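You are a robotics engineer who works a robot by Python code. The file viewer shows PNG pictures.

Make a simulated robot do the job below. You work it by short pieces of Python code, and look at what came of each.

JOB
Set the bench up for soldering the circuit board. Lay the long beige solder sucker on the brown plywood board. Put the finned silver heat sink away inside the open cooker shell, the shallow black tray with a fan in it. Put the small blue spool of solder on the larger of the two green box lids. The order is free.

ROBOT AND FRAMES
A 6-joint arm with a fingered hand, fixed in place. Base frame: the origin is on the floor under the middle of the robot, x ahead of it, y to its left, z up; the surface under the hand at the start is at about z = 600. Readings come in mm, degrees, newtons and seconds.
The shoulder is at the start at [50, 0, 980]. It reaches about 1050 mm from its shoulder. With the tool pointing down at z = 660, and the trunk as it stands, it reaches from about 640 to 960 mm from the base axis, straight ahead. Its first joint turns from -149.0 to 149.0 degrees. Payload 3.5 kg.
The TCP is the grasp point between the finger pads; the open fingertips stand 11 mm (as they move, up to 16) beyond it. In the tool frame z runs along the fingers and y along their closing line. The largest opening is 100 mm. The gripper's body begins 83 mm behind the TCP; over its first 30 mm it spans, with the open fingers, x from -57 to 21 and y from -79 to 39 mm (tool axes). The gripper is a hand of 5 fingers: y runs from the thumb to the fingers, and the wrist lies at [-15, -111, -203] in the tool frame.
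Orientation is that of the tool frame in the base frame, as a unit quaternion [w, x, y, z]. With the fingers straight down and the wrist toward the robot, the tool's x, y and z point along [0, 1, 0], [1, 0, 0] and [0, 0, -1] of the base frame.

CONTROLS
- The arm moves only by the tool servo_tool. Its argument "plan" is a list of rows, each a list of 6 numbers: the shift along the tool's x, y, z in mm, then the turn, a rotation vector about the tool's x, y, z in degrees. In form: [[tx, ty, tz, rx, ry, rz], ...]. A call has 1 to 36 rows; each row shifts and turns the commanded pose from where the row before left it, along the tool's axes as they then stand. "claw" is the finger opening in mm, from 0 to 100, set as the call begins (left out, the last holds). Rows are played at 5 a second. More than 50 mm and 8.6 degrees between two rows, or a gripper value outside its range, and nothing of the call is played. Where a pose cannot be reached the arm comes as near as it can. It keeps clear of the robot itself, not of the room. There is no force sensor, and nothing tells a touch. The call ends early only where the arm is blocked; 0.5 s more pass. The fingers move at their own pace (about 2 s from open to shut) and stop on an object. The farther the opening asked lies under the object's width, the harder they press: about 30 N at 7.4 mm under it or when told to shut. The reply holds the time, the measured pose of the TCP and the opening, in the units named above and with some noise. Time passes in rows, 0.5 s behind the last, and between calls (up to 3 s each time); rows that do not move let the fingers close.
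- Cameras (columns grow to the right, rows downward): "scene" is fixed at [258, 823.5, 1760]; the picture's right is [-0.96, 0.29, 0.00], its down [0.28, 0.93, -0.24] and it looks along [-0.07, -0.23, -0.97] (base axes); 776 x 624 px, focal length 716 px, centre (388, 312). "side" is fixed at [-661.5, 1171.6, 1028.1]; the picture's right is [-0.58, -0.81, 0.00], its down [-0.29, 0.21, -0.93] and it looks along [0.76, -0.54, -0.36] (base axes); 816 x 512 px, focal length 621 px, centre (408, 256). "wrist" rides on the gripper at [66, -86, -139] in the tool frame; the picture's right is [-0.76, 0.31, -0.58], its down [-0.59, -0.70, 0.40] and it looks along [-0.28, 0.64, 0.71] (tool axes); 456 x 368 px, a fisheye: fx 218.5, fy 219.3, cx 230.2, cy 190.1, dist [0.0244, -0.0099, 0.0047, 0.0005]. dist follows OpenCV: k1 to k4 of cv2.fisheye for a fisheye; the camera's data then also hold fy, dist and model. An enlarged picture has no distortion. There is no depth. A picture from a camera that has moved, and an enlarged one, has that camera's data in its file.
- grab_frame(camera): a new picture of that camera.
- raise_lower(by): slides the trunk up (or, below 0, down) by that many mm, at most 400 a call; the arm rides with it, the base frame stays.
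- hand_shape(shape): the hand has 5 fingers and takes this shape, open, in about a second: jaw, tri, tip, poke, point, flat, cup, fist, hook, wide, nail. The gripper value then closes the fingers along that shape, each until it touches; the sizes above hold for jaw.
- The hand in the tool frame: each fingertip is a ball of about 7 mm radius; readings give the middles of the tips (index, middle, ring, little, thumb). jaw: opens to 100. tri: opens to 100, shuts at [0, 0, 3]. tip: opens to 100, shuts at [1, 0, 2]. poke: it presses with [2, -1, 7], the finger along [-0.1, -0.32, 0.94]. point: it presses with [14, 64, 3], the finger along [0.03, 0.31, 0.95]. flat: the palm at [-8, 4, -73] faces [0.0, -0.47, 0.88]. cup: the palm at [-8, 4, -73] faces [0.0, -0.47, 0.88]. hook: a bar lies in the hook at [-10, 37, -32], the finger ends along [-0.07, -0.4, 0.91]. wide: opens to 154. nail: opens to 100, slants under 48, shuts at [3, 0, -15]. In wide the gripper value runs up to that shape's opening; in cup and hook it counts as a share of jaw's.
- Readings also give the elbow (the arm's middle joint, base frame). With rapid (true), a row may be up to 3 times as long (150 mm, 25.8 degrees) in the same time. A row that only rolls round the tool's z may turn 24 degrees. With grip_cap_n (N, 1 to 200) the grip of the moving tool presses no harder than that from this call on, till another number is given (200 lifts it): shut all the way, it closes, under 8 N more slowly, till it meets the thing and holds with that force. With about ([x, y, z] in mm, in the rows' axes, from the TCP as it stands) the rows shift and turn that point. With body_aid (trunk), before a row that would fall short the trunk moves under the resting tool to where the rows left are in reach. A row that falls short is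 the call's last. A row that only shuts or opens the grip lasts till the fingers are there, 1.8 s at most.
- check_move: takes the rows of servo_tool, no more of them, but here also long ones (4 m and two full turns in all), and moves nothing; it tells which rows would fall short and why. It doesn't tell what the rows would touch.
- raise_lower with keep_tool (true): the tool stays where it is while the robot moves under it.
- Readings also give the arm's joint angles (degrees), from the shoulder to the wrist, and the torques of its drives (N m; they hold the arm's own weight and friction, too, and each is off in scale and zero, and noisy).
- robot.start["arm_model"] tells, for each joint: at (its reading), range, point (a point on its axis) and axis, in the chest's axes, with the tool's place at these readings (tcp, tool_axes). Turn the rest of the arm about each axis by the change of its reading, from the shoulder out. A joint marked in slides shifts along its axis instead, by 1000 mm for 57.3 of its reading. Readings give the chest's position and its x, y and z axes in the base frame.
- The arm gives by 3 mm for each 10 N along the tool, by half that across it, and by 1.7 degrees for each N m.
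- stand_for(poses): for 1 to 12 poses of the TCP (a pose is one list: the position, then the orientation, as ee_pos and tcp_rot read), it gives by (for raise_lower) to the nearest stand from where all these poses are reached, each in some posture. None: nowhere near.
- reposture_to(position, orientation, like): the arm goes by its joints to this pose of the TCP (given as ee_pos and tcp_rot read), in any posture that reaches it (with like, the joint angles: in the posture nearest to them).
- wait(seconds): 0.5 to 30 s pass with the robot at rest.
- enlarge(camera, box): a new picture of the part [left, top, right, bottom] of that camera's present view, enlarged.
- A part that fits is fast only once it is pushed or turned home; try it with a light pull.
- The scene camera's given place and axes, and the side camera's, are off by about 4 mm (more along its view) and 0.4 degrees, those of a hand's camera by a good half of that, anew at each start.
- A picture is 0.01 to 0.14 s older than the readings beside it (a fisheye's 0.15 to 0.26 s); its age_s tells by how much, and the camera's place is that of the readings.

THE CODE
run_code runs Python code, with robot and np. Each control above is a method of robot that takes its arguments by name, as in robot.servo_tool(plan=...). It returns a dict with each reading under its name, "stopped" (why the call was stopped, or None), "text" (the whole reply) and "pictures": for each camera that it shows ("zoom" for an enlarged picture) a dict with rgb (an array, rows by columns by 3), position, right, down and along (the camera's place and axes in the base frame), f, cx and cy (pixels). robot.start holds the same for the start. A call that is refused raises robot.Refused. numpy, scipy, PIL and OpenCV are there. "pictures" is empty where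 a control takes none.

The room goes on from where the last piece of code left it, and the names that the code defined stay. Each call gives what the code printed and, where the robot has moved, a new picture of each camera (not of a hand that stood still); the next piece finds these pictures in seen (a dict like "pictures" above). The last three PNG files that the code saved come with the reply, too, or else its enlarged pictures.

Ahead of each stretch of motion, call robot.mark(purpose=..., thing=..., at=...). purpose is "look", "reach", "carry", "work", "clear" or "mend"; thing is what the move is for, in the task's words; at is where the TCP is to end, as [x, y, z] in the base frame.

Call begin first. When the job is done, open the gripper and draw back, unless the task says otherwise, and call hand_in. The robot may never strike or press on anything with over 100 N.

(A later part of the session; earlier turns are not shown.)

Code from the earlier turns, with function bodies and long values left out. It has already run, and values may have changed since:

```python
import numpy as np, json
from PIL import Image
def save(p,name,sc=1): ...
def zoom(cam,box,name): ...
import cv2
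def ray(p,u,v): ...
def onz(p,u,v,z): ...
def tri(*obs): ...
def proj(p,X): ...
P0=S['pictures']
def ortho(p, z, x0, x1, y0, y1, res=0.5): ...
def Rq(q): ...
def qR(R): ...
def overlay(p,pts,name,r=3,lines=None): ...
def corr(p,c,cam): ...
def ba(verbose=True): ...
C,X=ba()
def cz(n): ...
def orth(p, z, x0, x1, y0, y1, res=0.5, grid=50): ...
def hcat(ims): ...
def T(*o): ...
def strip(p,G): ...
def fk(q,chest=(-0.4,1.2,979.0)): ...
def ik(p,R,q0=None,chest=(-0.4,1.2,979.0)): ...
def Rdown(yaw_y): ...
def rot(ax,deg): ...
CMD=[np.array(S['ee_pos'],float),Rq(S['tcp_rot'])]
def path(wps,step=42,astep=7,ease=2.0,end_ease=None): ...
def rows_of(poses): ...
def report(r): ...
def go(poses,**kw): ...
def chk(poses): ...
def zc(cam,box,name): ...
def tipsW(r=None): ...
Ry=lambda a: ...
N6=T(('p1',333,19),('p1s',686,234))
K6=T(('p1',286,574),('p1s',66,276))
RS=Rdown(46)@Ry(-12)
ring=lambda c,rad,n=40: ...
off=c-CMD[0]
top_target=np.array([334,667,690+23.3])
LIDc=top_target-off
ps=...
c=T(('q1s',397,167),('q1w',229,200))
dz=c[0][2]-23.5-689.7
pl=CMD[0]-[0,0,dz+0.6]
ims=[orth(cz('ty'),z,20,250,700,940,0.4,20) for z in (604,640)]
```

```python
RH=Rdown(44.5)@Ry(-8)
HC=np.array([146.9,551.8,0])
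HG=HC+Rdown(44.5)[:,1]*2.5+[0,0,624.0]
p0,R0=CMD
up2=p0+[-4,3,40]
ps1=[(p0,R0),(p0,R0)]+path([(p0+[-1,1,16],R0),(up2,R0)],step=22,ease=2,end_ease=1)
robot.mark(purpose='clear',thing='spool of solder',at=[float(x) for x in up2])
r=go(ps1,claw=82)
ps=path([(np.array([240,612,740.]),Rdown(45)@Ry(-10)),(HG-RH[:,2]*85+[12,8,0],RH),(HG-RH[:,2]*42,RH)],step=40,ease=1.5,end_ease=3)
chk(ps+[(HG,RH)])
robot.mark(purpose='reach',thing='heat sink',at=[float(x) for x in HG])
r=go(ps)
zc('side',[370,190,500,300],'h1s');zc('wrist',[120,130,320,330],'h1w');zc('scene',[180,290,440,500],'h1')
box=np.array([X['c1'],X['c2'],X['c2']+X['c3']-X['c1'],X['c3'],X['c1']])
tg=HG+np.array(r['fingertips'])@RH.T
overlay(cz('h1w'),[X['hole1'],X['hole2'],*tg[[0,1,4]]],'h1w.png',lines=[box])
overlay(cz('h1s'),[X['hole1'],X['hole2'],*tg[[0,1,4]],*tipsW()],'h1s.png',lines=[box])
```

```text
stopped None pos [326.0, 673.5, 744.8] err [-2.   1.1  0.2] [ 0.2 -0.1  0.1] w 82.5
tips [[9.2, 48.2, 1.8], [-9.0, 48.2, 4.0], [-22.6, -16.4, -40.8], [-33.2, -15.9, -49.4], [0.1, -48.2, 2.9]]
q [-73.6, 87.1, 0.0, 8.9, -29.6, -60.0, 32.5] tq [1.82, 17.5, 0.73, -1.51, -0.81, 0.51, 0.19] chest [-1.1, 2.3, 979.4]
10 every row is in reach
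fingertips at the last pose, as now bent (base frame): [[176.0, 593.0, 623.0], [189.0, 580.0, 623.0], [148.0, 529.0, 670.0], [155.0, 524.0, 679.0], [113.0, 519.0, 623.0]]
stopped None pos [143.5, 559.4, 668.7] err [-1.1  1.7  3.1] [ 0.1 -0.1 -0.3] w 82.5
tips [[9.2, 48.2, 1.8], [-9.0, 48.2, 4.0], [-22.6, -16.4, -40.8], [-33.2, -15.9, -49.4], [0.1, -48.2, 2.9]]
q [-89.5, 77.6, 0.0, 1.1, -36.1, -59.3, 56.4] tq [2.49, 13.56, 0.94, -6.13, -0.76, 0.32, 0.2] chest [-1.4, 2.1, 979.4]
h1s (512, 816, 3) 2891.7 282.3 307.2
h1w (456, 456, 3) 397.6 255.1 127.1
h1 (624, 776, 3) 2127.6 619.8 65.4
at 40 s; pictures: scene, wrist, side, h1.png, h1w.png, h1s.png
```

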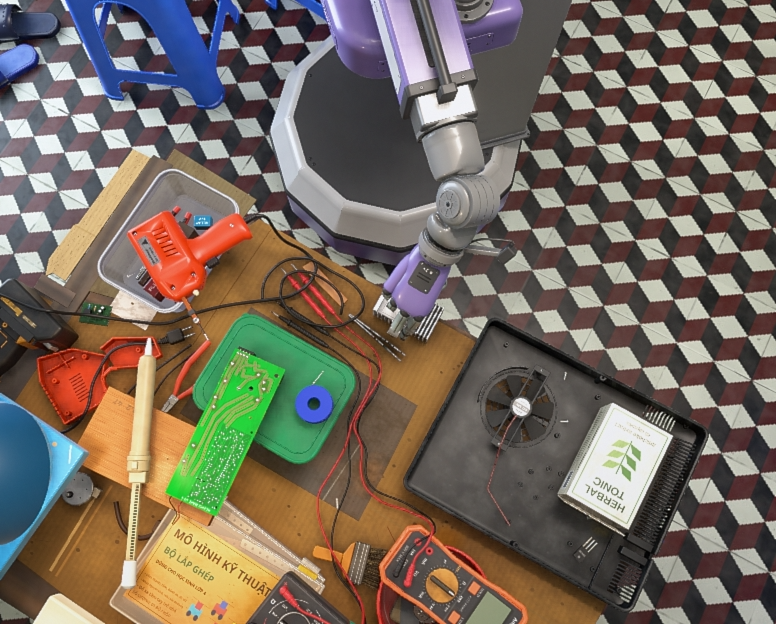

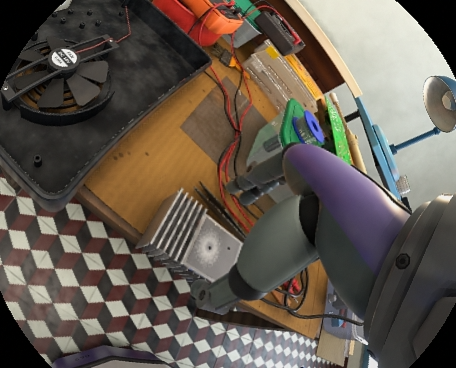

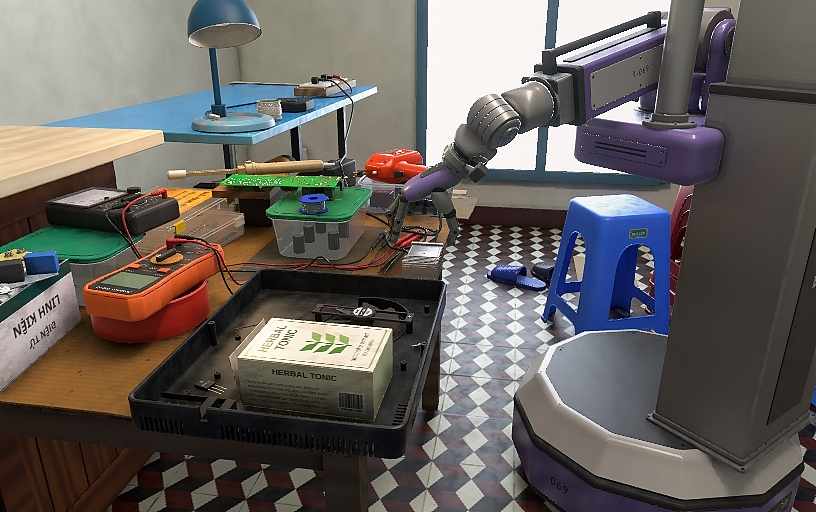

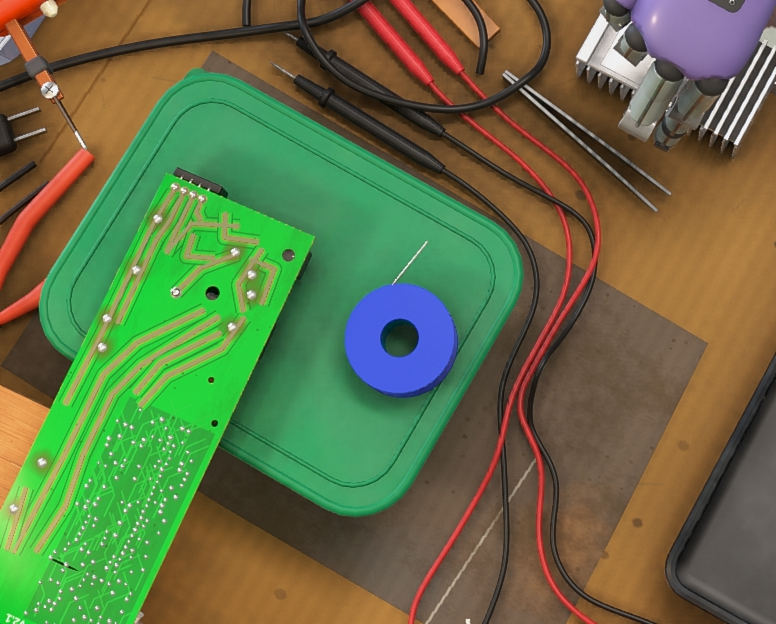

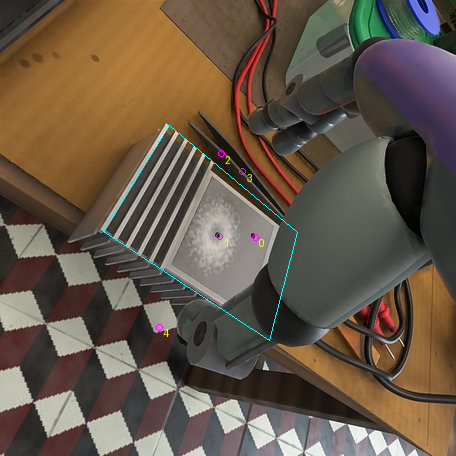

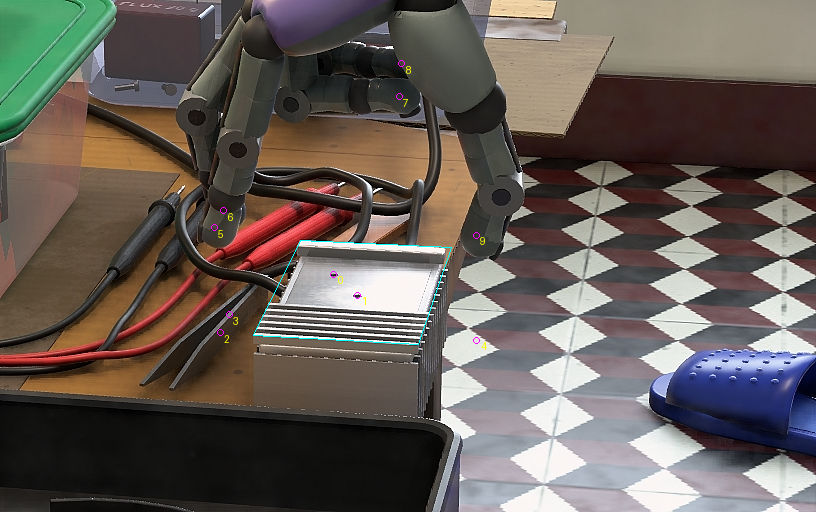

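```python
HGc=HG+np.array([0.7,-1.2,-1.5])
r=go(path([(HGc,RH)],step=20,ease=1,end_ease=2.5))
r=go([(HGc,RH)],claw=0,grip_cap_n=22)
zc('side',[370,200,500,300],'h1s');zc('wrist',[120,130,320,330],'h1w');zc('scene',[350,260,470,360],'h1')
overlay(cz('h1w'),[X['hole1'],X['hole2'],*tipsW()],'h1w.png',lines=[box])
overlay(cz('h1s'),[X['hole1'],X['hole2'],*tipsW()],'h1s.png',lines=[box])
overlay(cz('h1'),[X['hole1'],X['hole2']],'h1.png',lines=[box])
```

```text
stopped None pos [148.7, 552.9, 625.0] err [-0.7  0.5  2.5] [-0.  -0.1 -0.3] w 82.5
tips [[9.2, 48.2, 1.8], [-9.0, 48.2, 4.0], [-22.6, -16.4, -40.8], [-33.2, -15.9, -49.4], [0.1, -48.2, 2.9]]
q [-88.7, 72.6, 0.0, 1.5, -37.8, -54.9, 59.2] tq [2.04, 13.1, 0.79, -7.68, -0.9, 0.27, 0.19] chest [-1.4, 2.1, 979.4]
stopped None pos [148.5, 552.8, 625.1] err [-0.9  0.4  2.6] [-0.  -0.1 -0.3] w 51.0
tips [[8.3, 32.5, 3.8], [-9.2, 30.7, 4.2], [-22.7, -17.1, -43.5], [-33.1, -16.3, -50.9], [-0.9, -35.1, 2.5]]
q [-88.7, 72.6, 0.0, 1.5, -37.7, -54.9, 59.2] tq [2.16, 12.8, 0.93, -8.91, -0.99, 0.48, 0.23] chest [-1.4, 2.0, 979.4]
h1s (512, 816, 3) 3180.9 269.8 286.7
h1w (456, 456, 3) 397.6 255.1 127.1
h1 (624, 776, 3) 4467.9 250.7 324.5
at 43 s; pictures: scene, wrist, side, h1w.png, h1s.png, h1.png
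```

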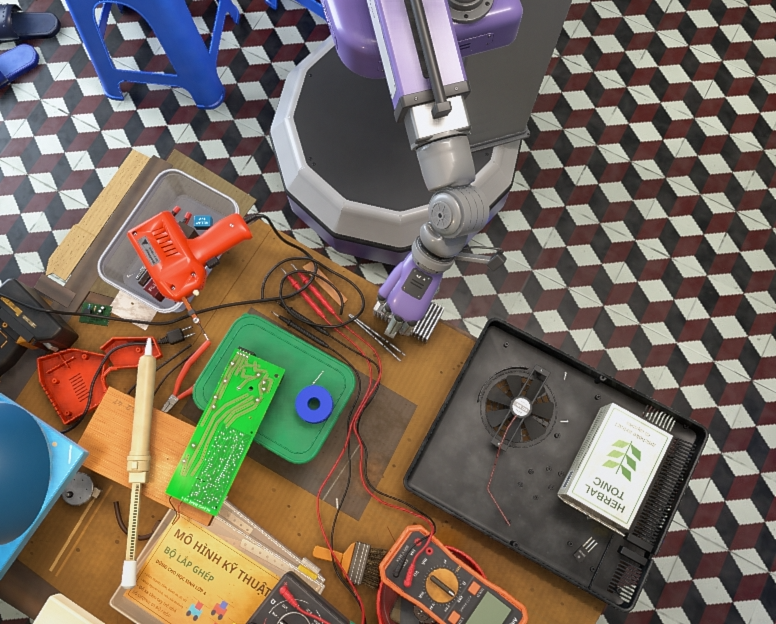

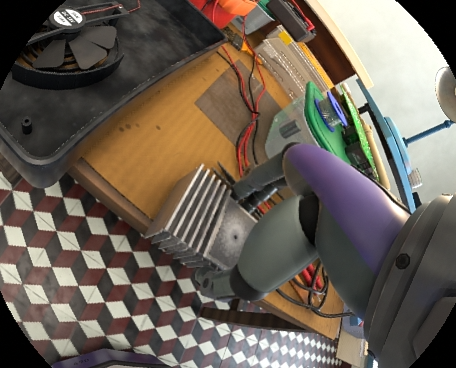

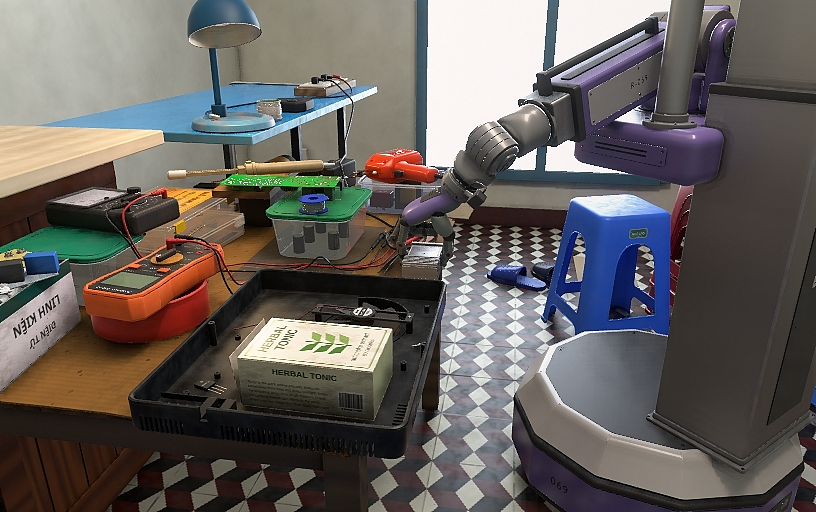

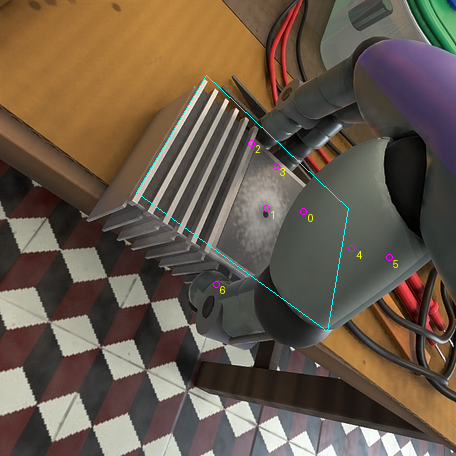

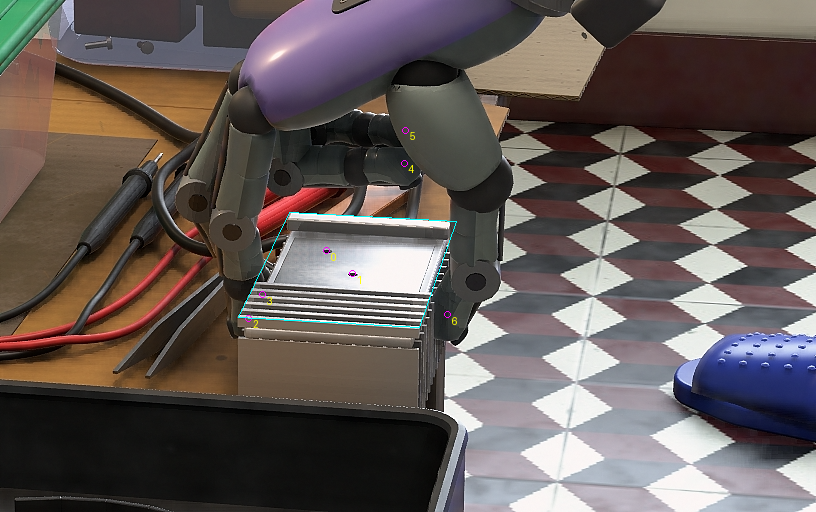

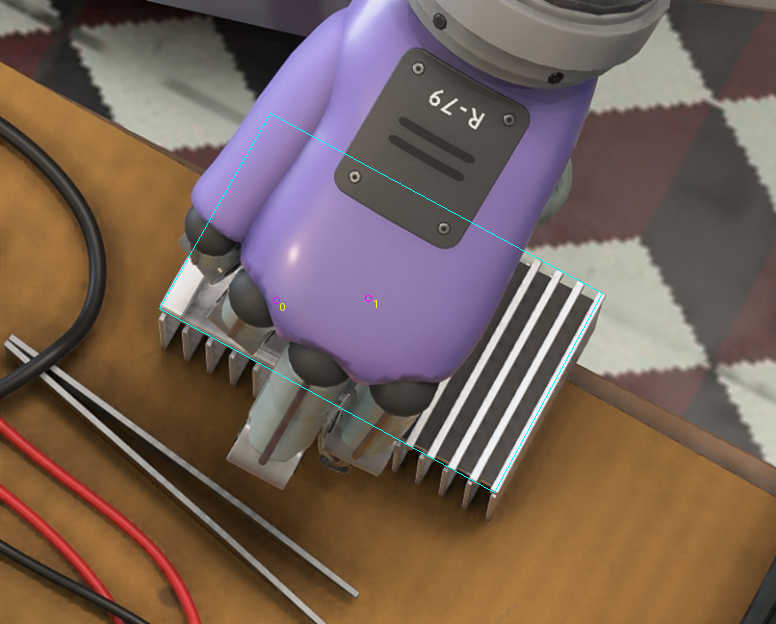

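```python
print('floor corner',T(('ty',135,410),('tys',292,207)),'post foot',onz(cz('tys'),172,435,603),T(('ty',548,568),('tys',171,415)))
RT=Rdown(134.5)@Ry(-8)
ct=RH.T@(np.array([146.9,551.8,600])-HGc)   # bottom centre of sink in commanded tool frame
TC=np.array([151.4,813.3,603.5])
TP=TC-RT@ct;print(ct,TP)
robot.mark(purpose='carry',thing='heat sink',at=[float(x) for x in TP])
ps=path([(HGc+[0,3,28],RH),(HGc+[0,35,72],Rdown(52)@Ry(-8)),(np.array([146,700,708.]),Rdown(98)@Ry(-8)),(TP+[0,-14,70],Rdown(132)@Ry(-8)),(TP+[0,0,47],RT)],step=34,astep=7.5,ease=3,end_ease=3.5)
chk(ps+[(TP,RT)])
r=go(ps)
zc('side',[220,200,380,330],'t1s');zc('wrist',[90,110,320,340],'t1w');zc('scene',[385,385,545,535],'t1')
def sinkbox(p,R,h):
    M=R@RH.T
    b=np.array([[q[0],q[1],600+h] for q in box]);return p+(b-HGc)@M.T
for n in ('t1s','t1w','t1'):overlay(cz(n),[],n+'.png',lines=[sinkbox(*CMD,38),sinkbox(TP,RT,0)])
```

```text
floor corner (array([226.6, 816.5, 607.9]), [0.8, 0.8]) post foot [ 98.8874066  913.05288669 603.        ] (array([ 96.4, 913.7, 611.2]), [0.1, 0.1])
[ 4.46482739 -2.1581842  22.09362981] [150.84772684 815.78312612 626.        ]
19 every row is in reach
fingertips at the last pose, as now bent (base frame): [[122.0, 833.0, 623.0], [135.0, 845.0, 626.0], [174.0, 815.0, 674.0], [180.0, 822.0, 684.0], [175.0, 791.0, 625.0]]
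stopped None pos [151.0, 816.3, 674.2] err [0.2 0.5 1.2] [-0.  -0.1  0.1] w 46.7
tips [[8.8, 30.7, 4.2], [-9.2, 30.7, 4.2], [-23.6, -20.0, -53.5], [-31.9, -16.8, -62.0], [0.1, -34.1, 2.4]]
q [-76.9, 82.3, 0.0, 15.5, 31.7, -58.7, -71.3] tq [2.56, 20.64, 1.17, -4.1, 0.58, 0.59, 0.18] chest [-1.1, 2.8, 979.4]
t1s (512, 816, 3) 2446.8 833.4 220.6
t1w (456, 456, 3) 321.1 289.6 144.5
t1 (624, 776, 3) 2978.6 67.7 -303.7
at 47 s; pictures: scene, wrist, side, t1s.png, t1w.png, t1.png
```

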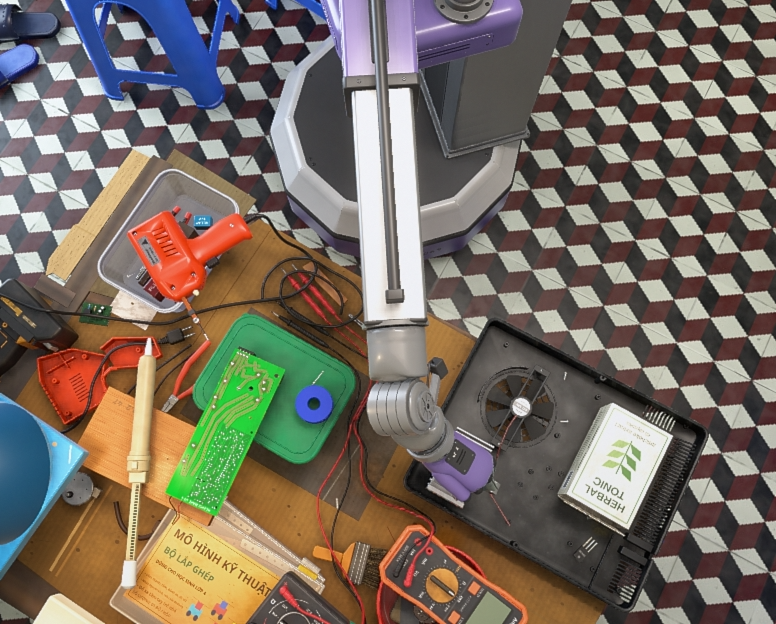

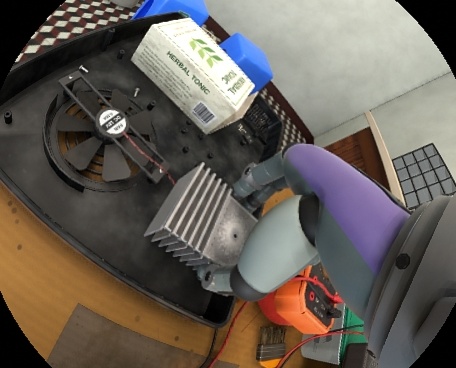

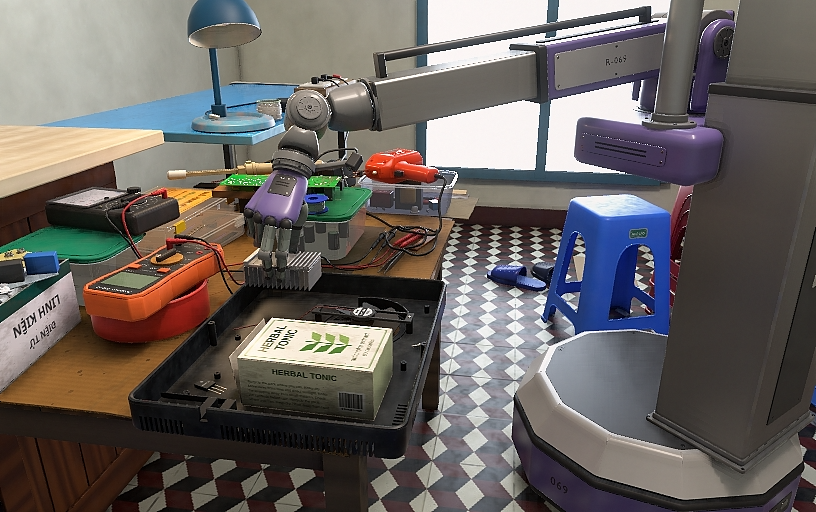

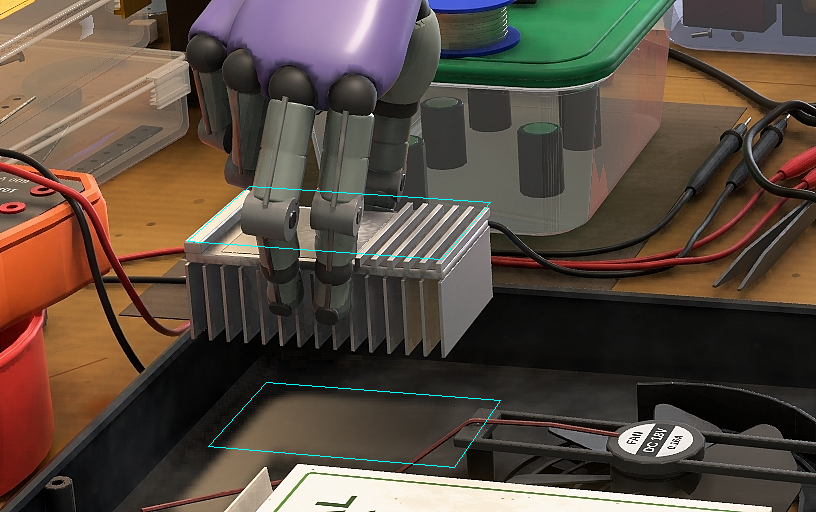

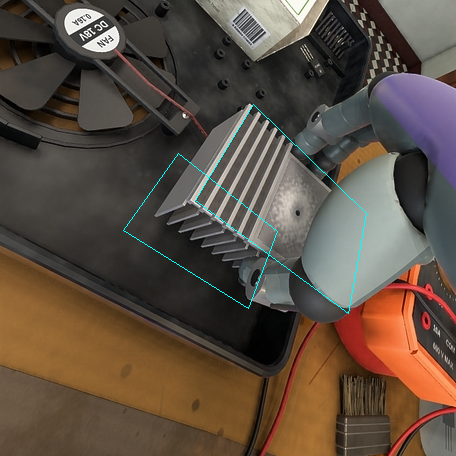

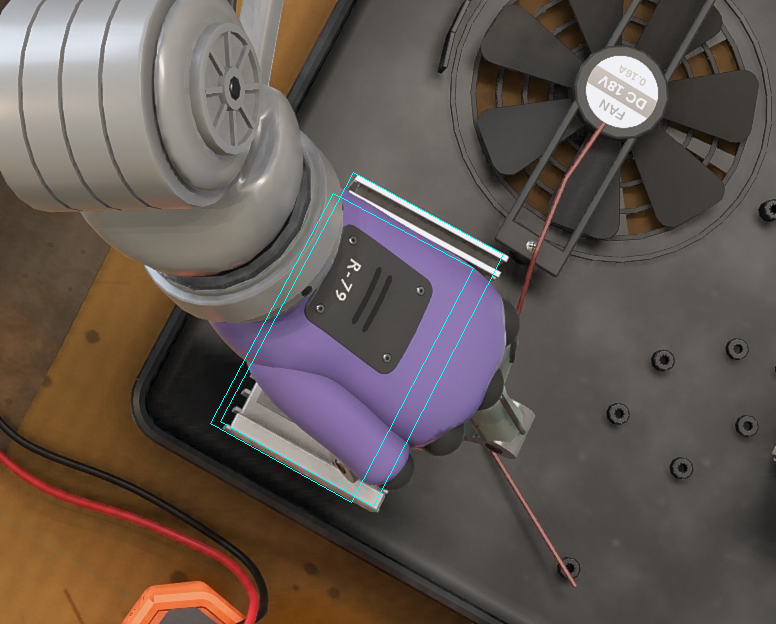

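```python
TPc=TP+np.array([0.5,-0.5,0.8])
r=go(path([(TPc,RT)],step=14,ease=1,end_ease=4))
zc('side',[220,230,360,330],'t1s');zc('wrist',[90,110,320,340],'t1w');zc('scene',[385,385,545,535],'t1')
for n in ('t1s','t1w','t1'):overlay(cz(n),[],n+'.png',lines=[sinkbox(TP,RT,38),sinkbox(TP,RT,0)])
```

```text
stopped None pos [151.2, 816.0, 628.9] err [-0.1  0.7  2.1] [-0.  -0.1  0. ] w 46.6
tips [[7.7, 31.1, 4.6], [-9.2, 30.7, 4.2], [-23.3, -19.3, -54.1], [-31.9, -16.8, -62.0], [-1.2, -34.2, 3.3]]
q [-76.8, 78.9, 0.0, 16.0, 32.8, -55.8, -73.5] tq [2.09, 18.93, 1.2, -4.47, 0.34, 0.44, 0.23] chest [-1.2, 2.4, 979.5]
t1s (512, 816, 3) 3180.9 1012.2 133.1
t1w (456, 456, 3) 321.1 289.6 144.5
t1 (624, 776, 3) 2978.6 67.7 -303.7
at 48 s; pictures: scene, wrist, side, t1s.png, t1w.png, t1.png
```

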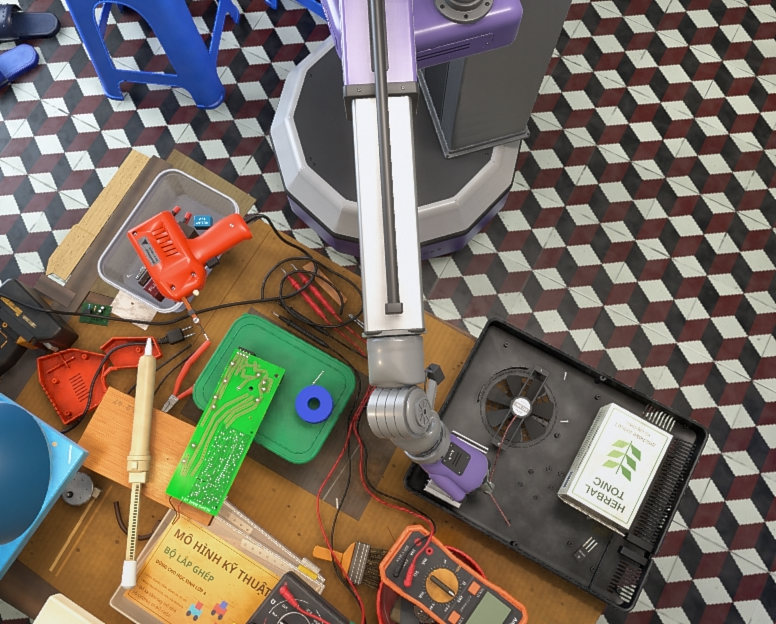

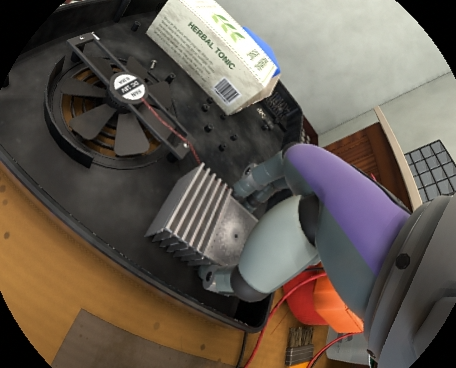

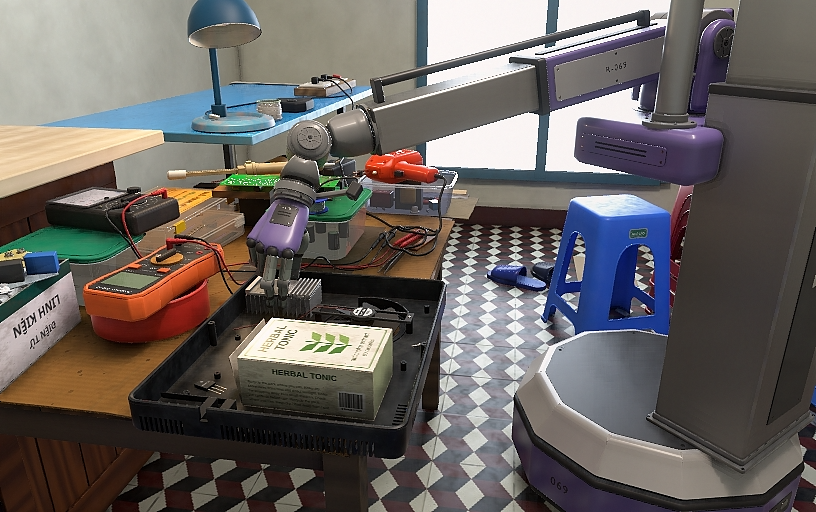

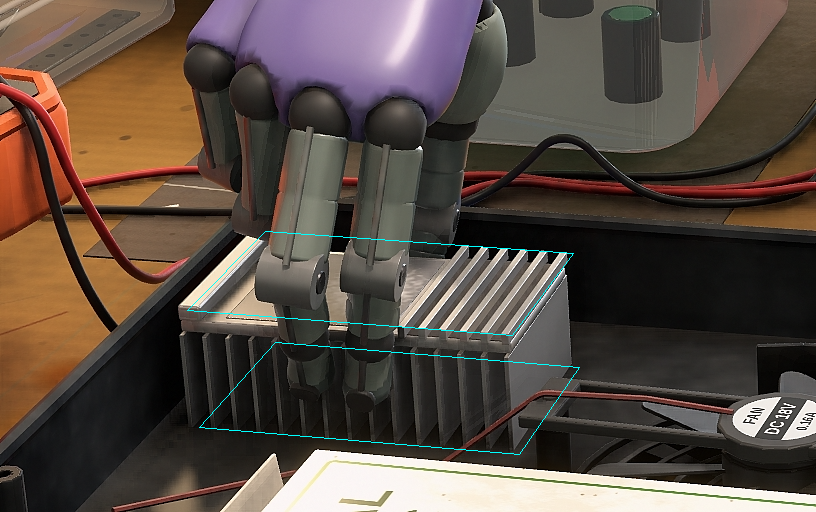

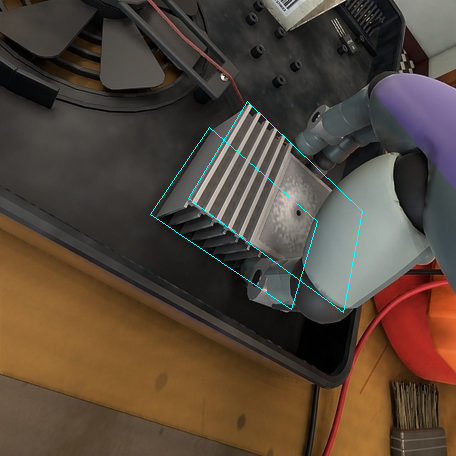

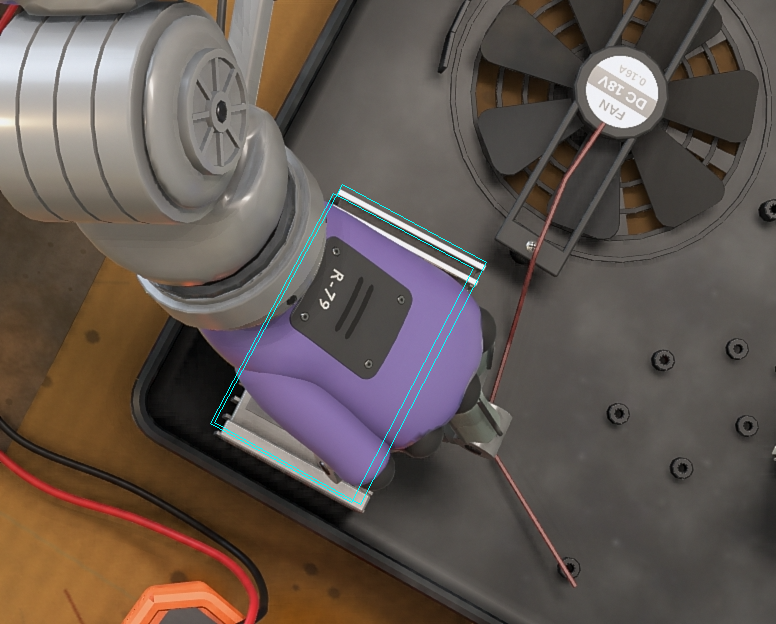

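```python
endp=np.array([160,700,800.])
robot.mark(purpose='clear',thing='heat sink',at=[float(x) for x in endp])
p0,R0=CMD
ps=[(p0,R0),(p0,R0),(p0,R0)]+path([(p0+[-1,-1,25],R0),(p0+[-2,-6,70],R0),(endp,Rdown(120)@Ry(-4))],step=36,ease=3.5,end_ease=2.5)
chk(ps)
r=go(ps,claw=72)
zc('scene',[380,300,720,624],'f1');zc('side',[150,140,450,400],'f2');zc('scene',[40,300,380,610],'f3')
```

```text
13 every row is in reach
fingertips at the last pose, as now bent (base frame): [[137.0, 723.0, 798.0], [152.0, 731.0, 799.0], [185.0, 693.0, 858.0], [191.0, 699.0, 866.0], [177.0, 671.0, 799.0]]
stopped None pos [156.0, 700.8, 802.2] err [-4.   0.8  2.2] [-0.1 -0.1  0.2] w 73.1
tips [[8.6, 42.9, 3.0], [-7.4, 43.4, 3.4], [-24.0, -17.4, -41.3], [-33.6, -16.2, -48.6], [-0.7, -43.3, 2.8]]
q [-74.9, 92.5, 0.0, 8.3, 25.5, -64.5, -52.0] tq [1.7, 15.9, 0.8, 1.06, 0.33, 0.52, 0.17] chest [-1.1, 2.4, 979.4]
f1 (624, 776, 3) 1379.0 76.0 23.1
f2 (512, 816, 3) 1223.4 620.7 228.4
f3 (624, 776, 3) 1441.3 746.3 24.2
at 53 s; pictures: scene, wrist, side, f1.png, f2.png, f3.png
```

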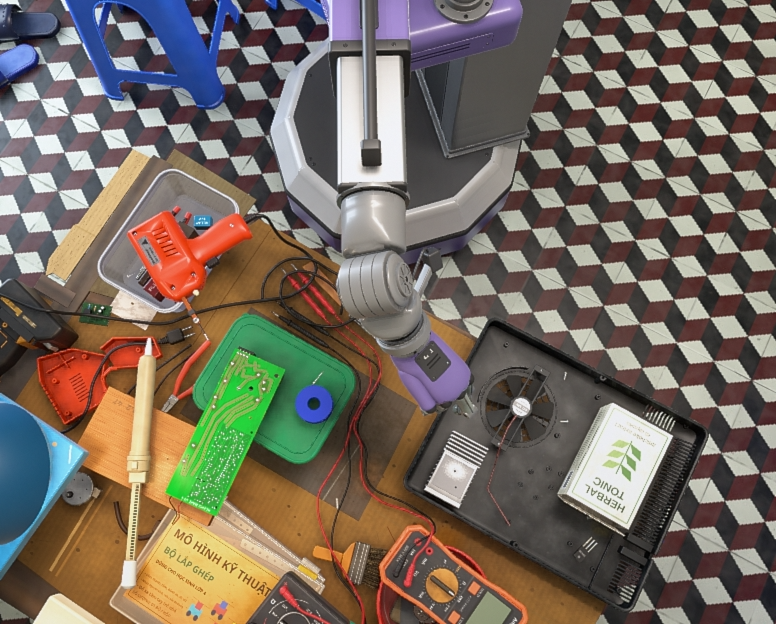

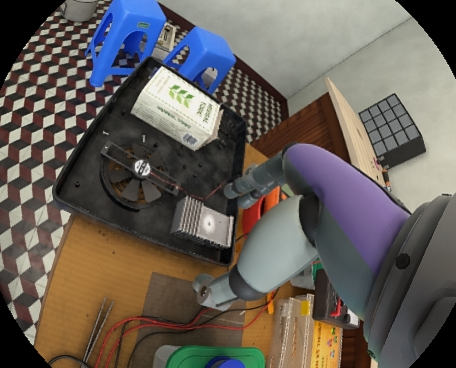

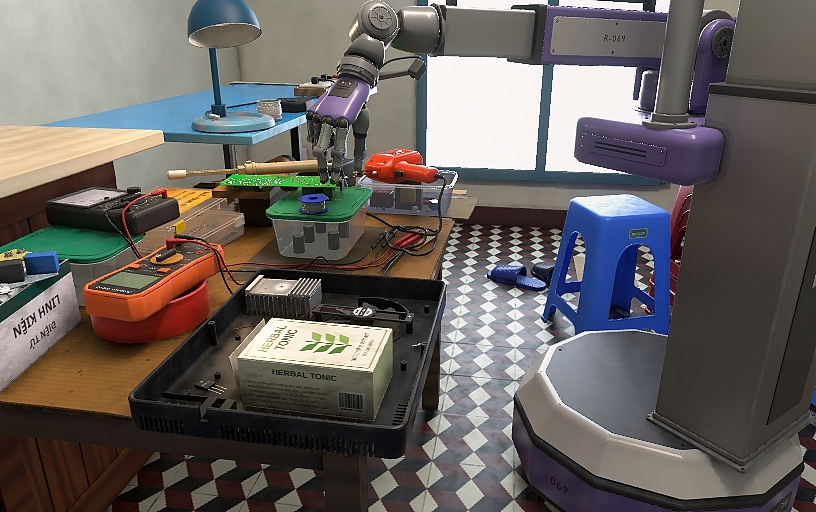

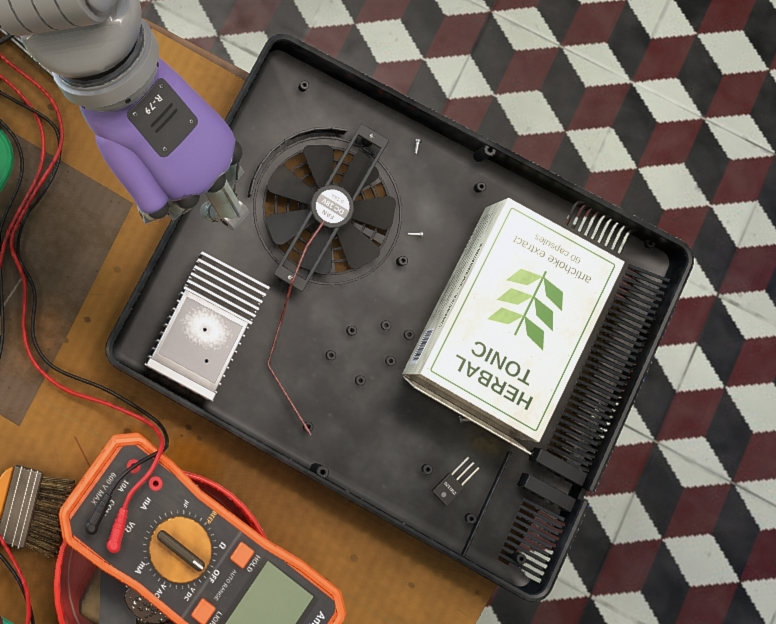

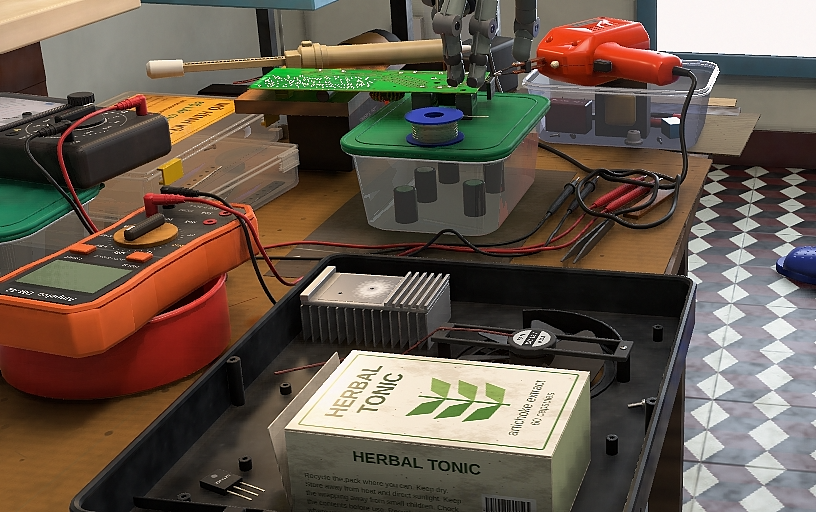

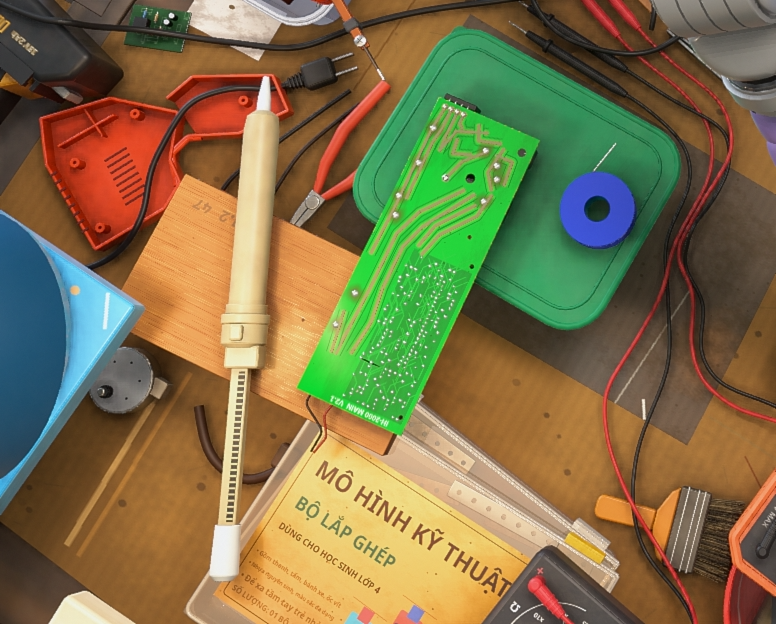

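```python
a=P0['scene']['rgb'].astype(float);b=seen['scene']['rgb'].astype(float)
b=b*a.mean()/b.mean()
df=np.clip(np.abs(cv2.GaussianBlur(a,(3,3),0)-cv2.GaussianBlur(b,(3,3),0)).max(2)*3,0,255).astype(np.uint8)
Image.fromarray(df).save('o1.png')
zc('scene',[20,330,300,610],'p1');zc('side',[150,125,370,215],'p1s')
overlay(cz('p1'),[N6[0],K6[0]],'p1.png');overlay(cz('p1s'),[N6[0],K6[0]],'p1s.png')
print('spool top',T(('f3',596,208),('f2',434,116)),'sink hole',T(('f1',205,328),('f2',375,288)))
```

```text
p1 (624, 776, 3) 1595.7 864.7 -40.1
p1s (512, 816, 3) 2304.3 956.9 575.0
spool top (array([330.6, 667.4, 711.6]), [0.4, 0.4]) sink hole (array([154.1, 816.5, 639.1]), [0.6, 0.6])
at 53 s; pictures: o1.png, p1.png, p1s.png
```

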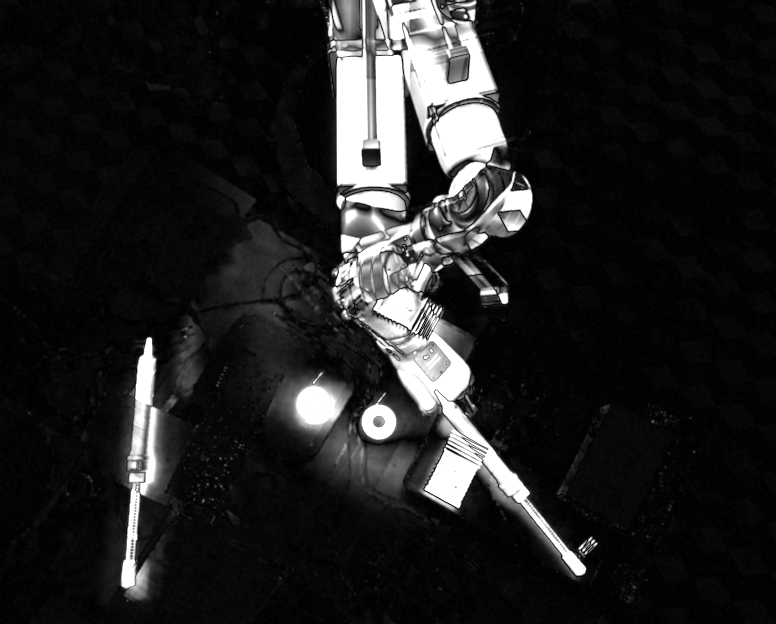

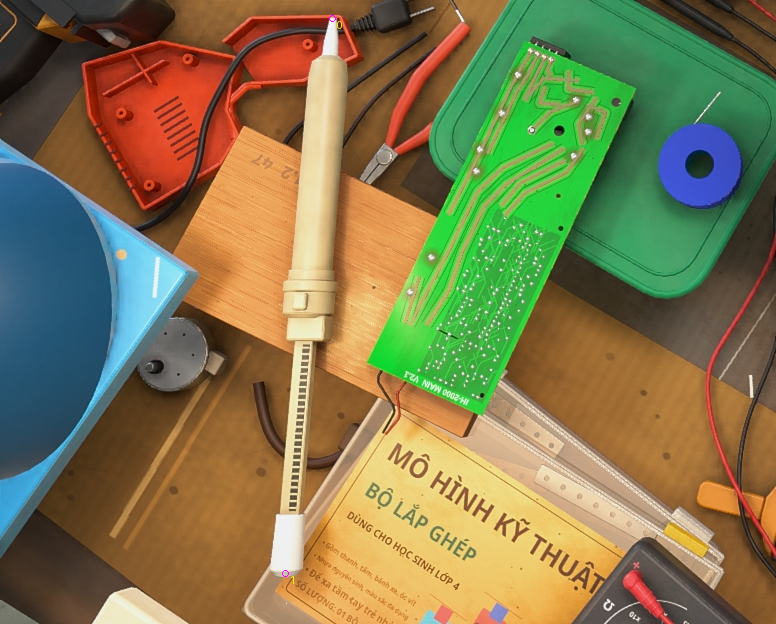

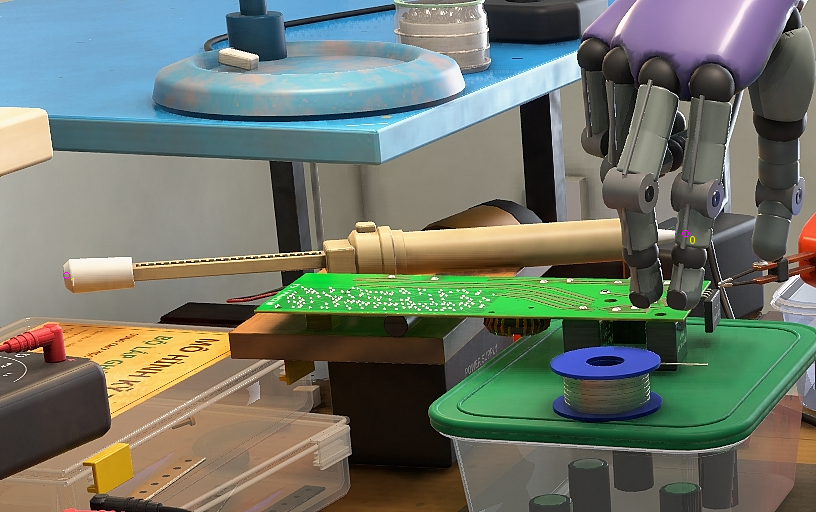

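Request:
hand_in()

```text
Handed in.
```

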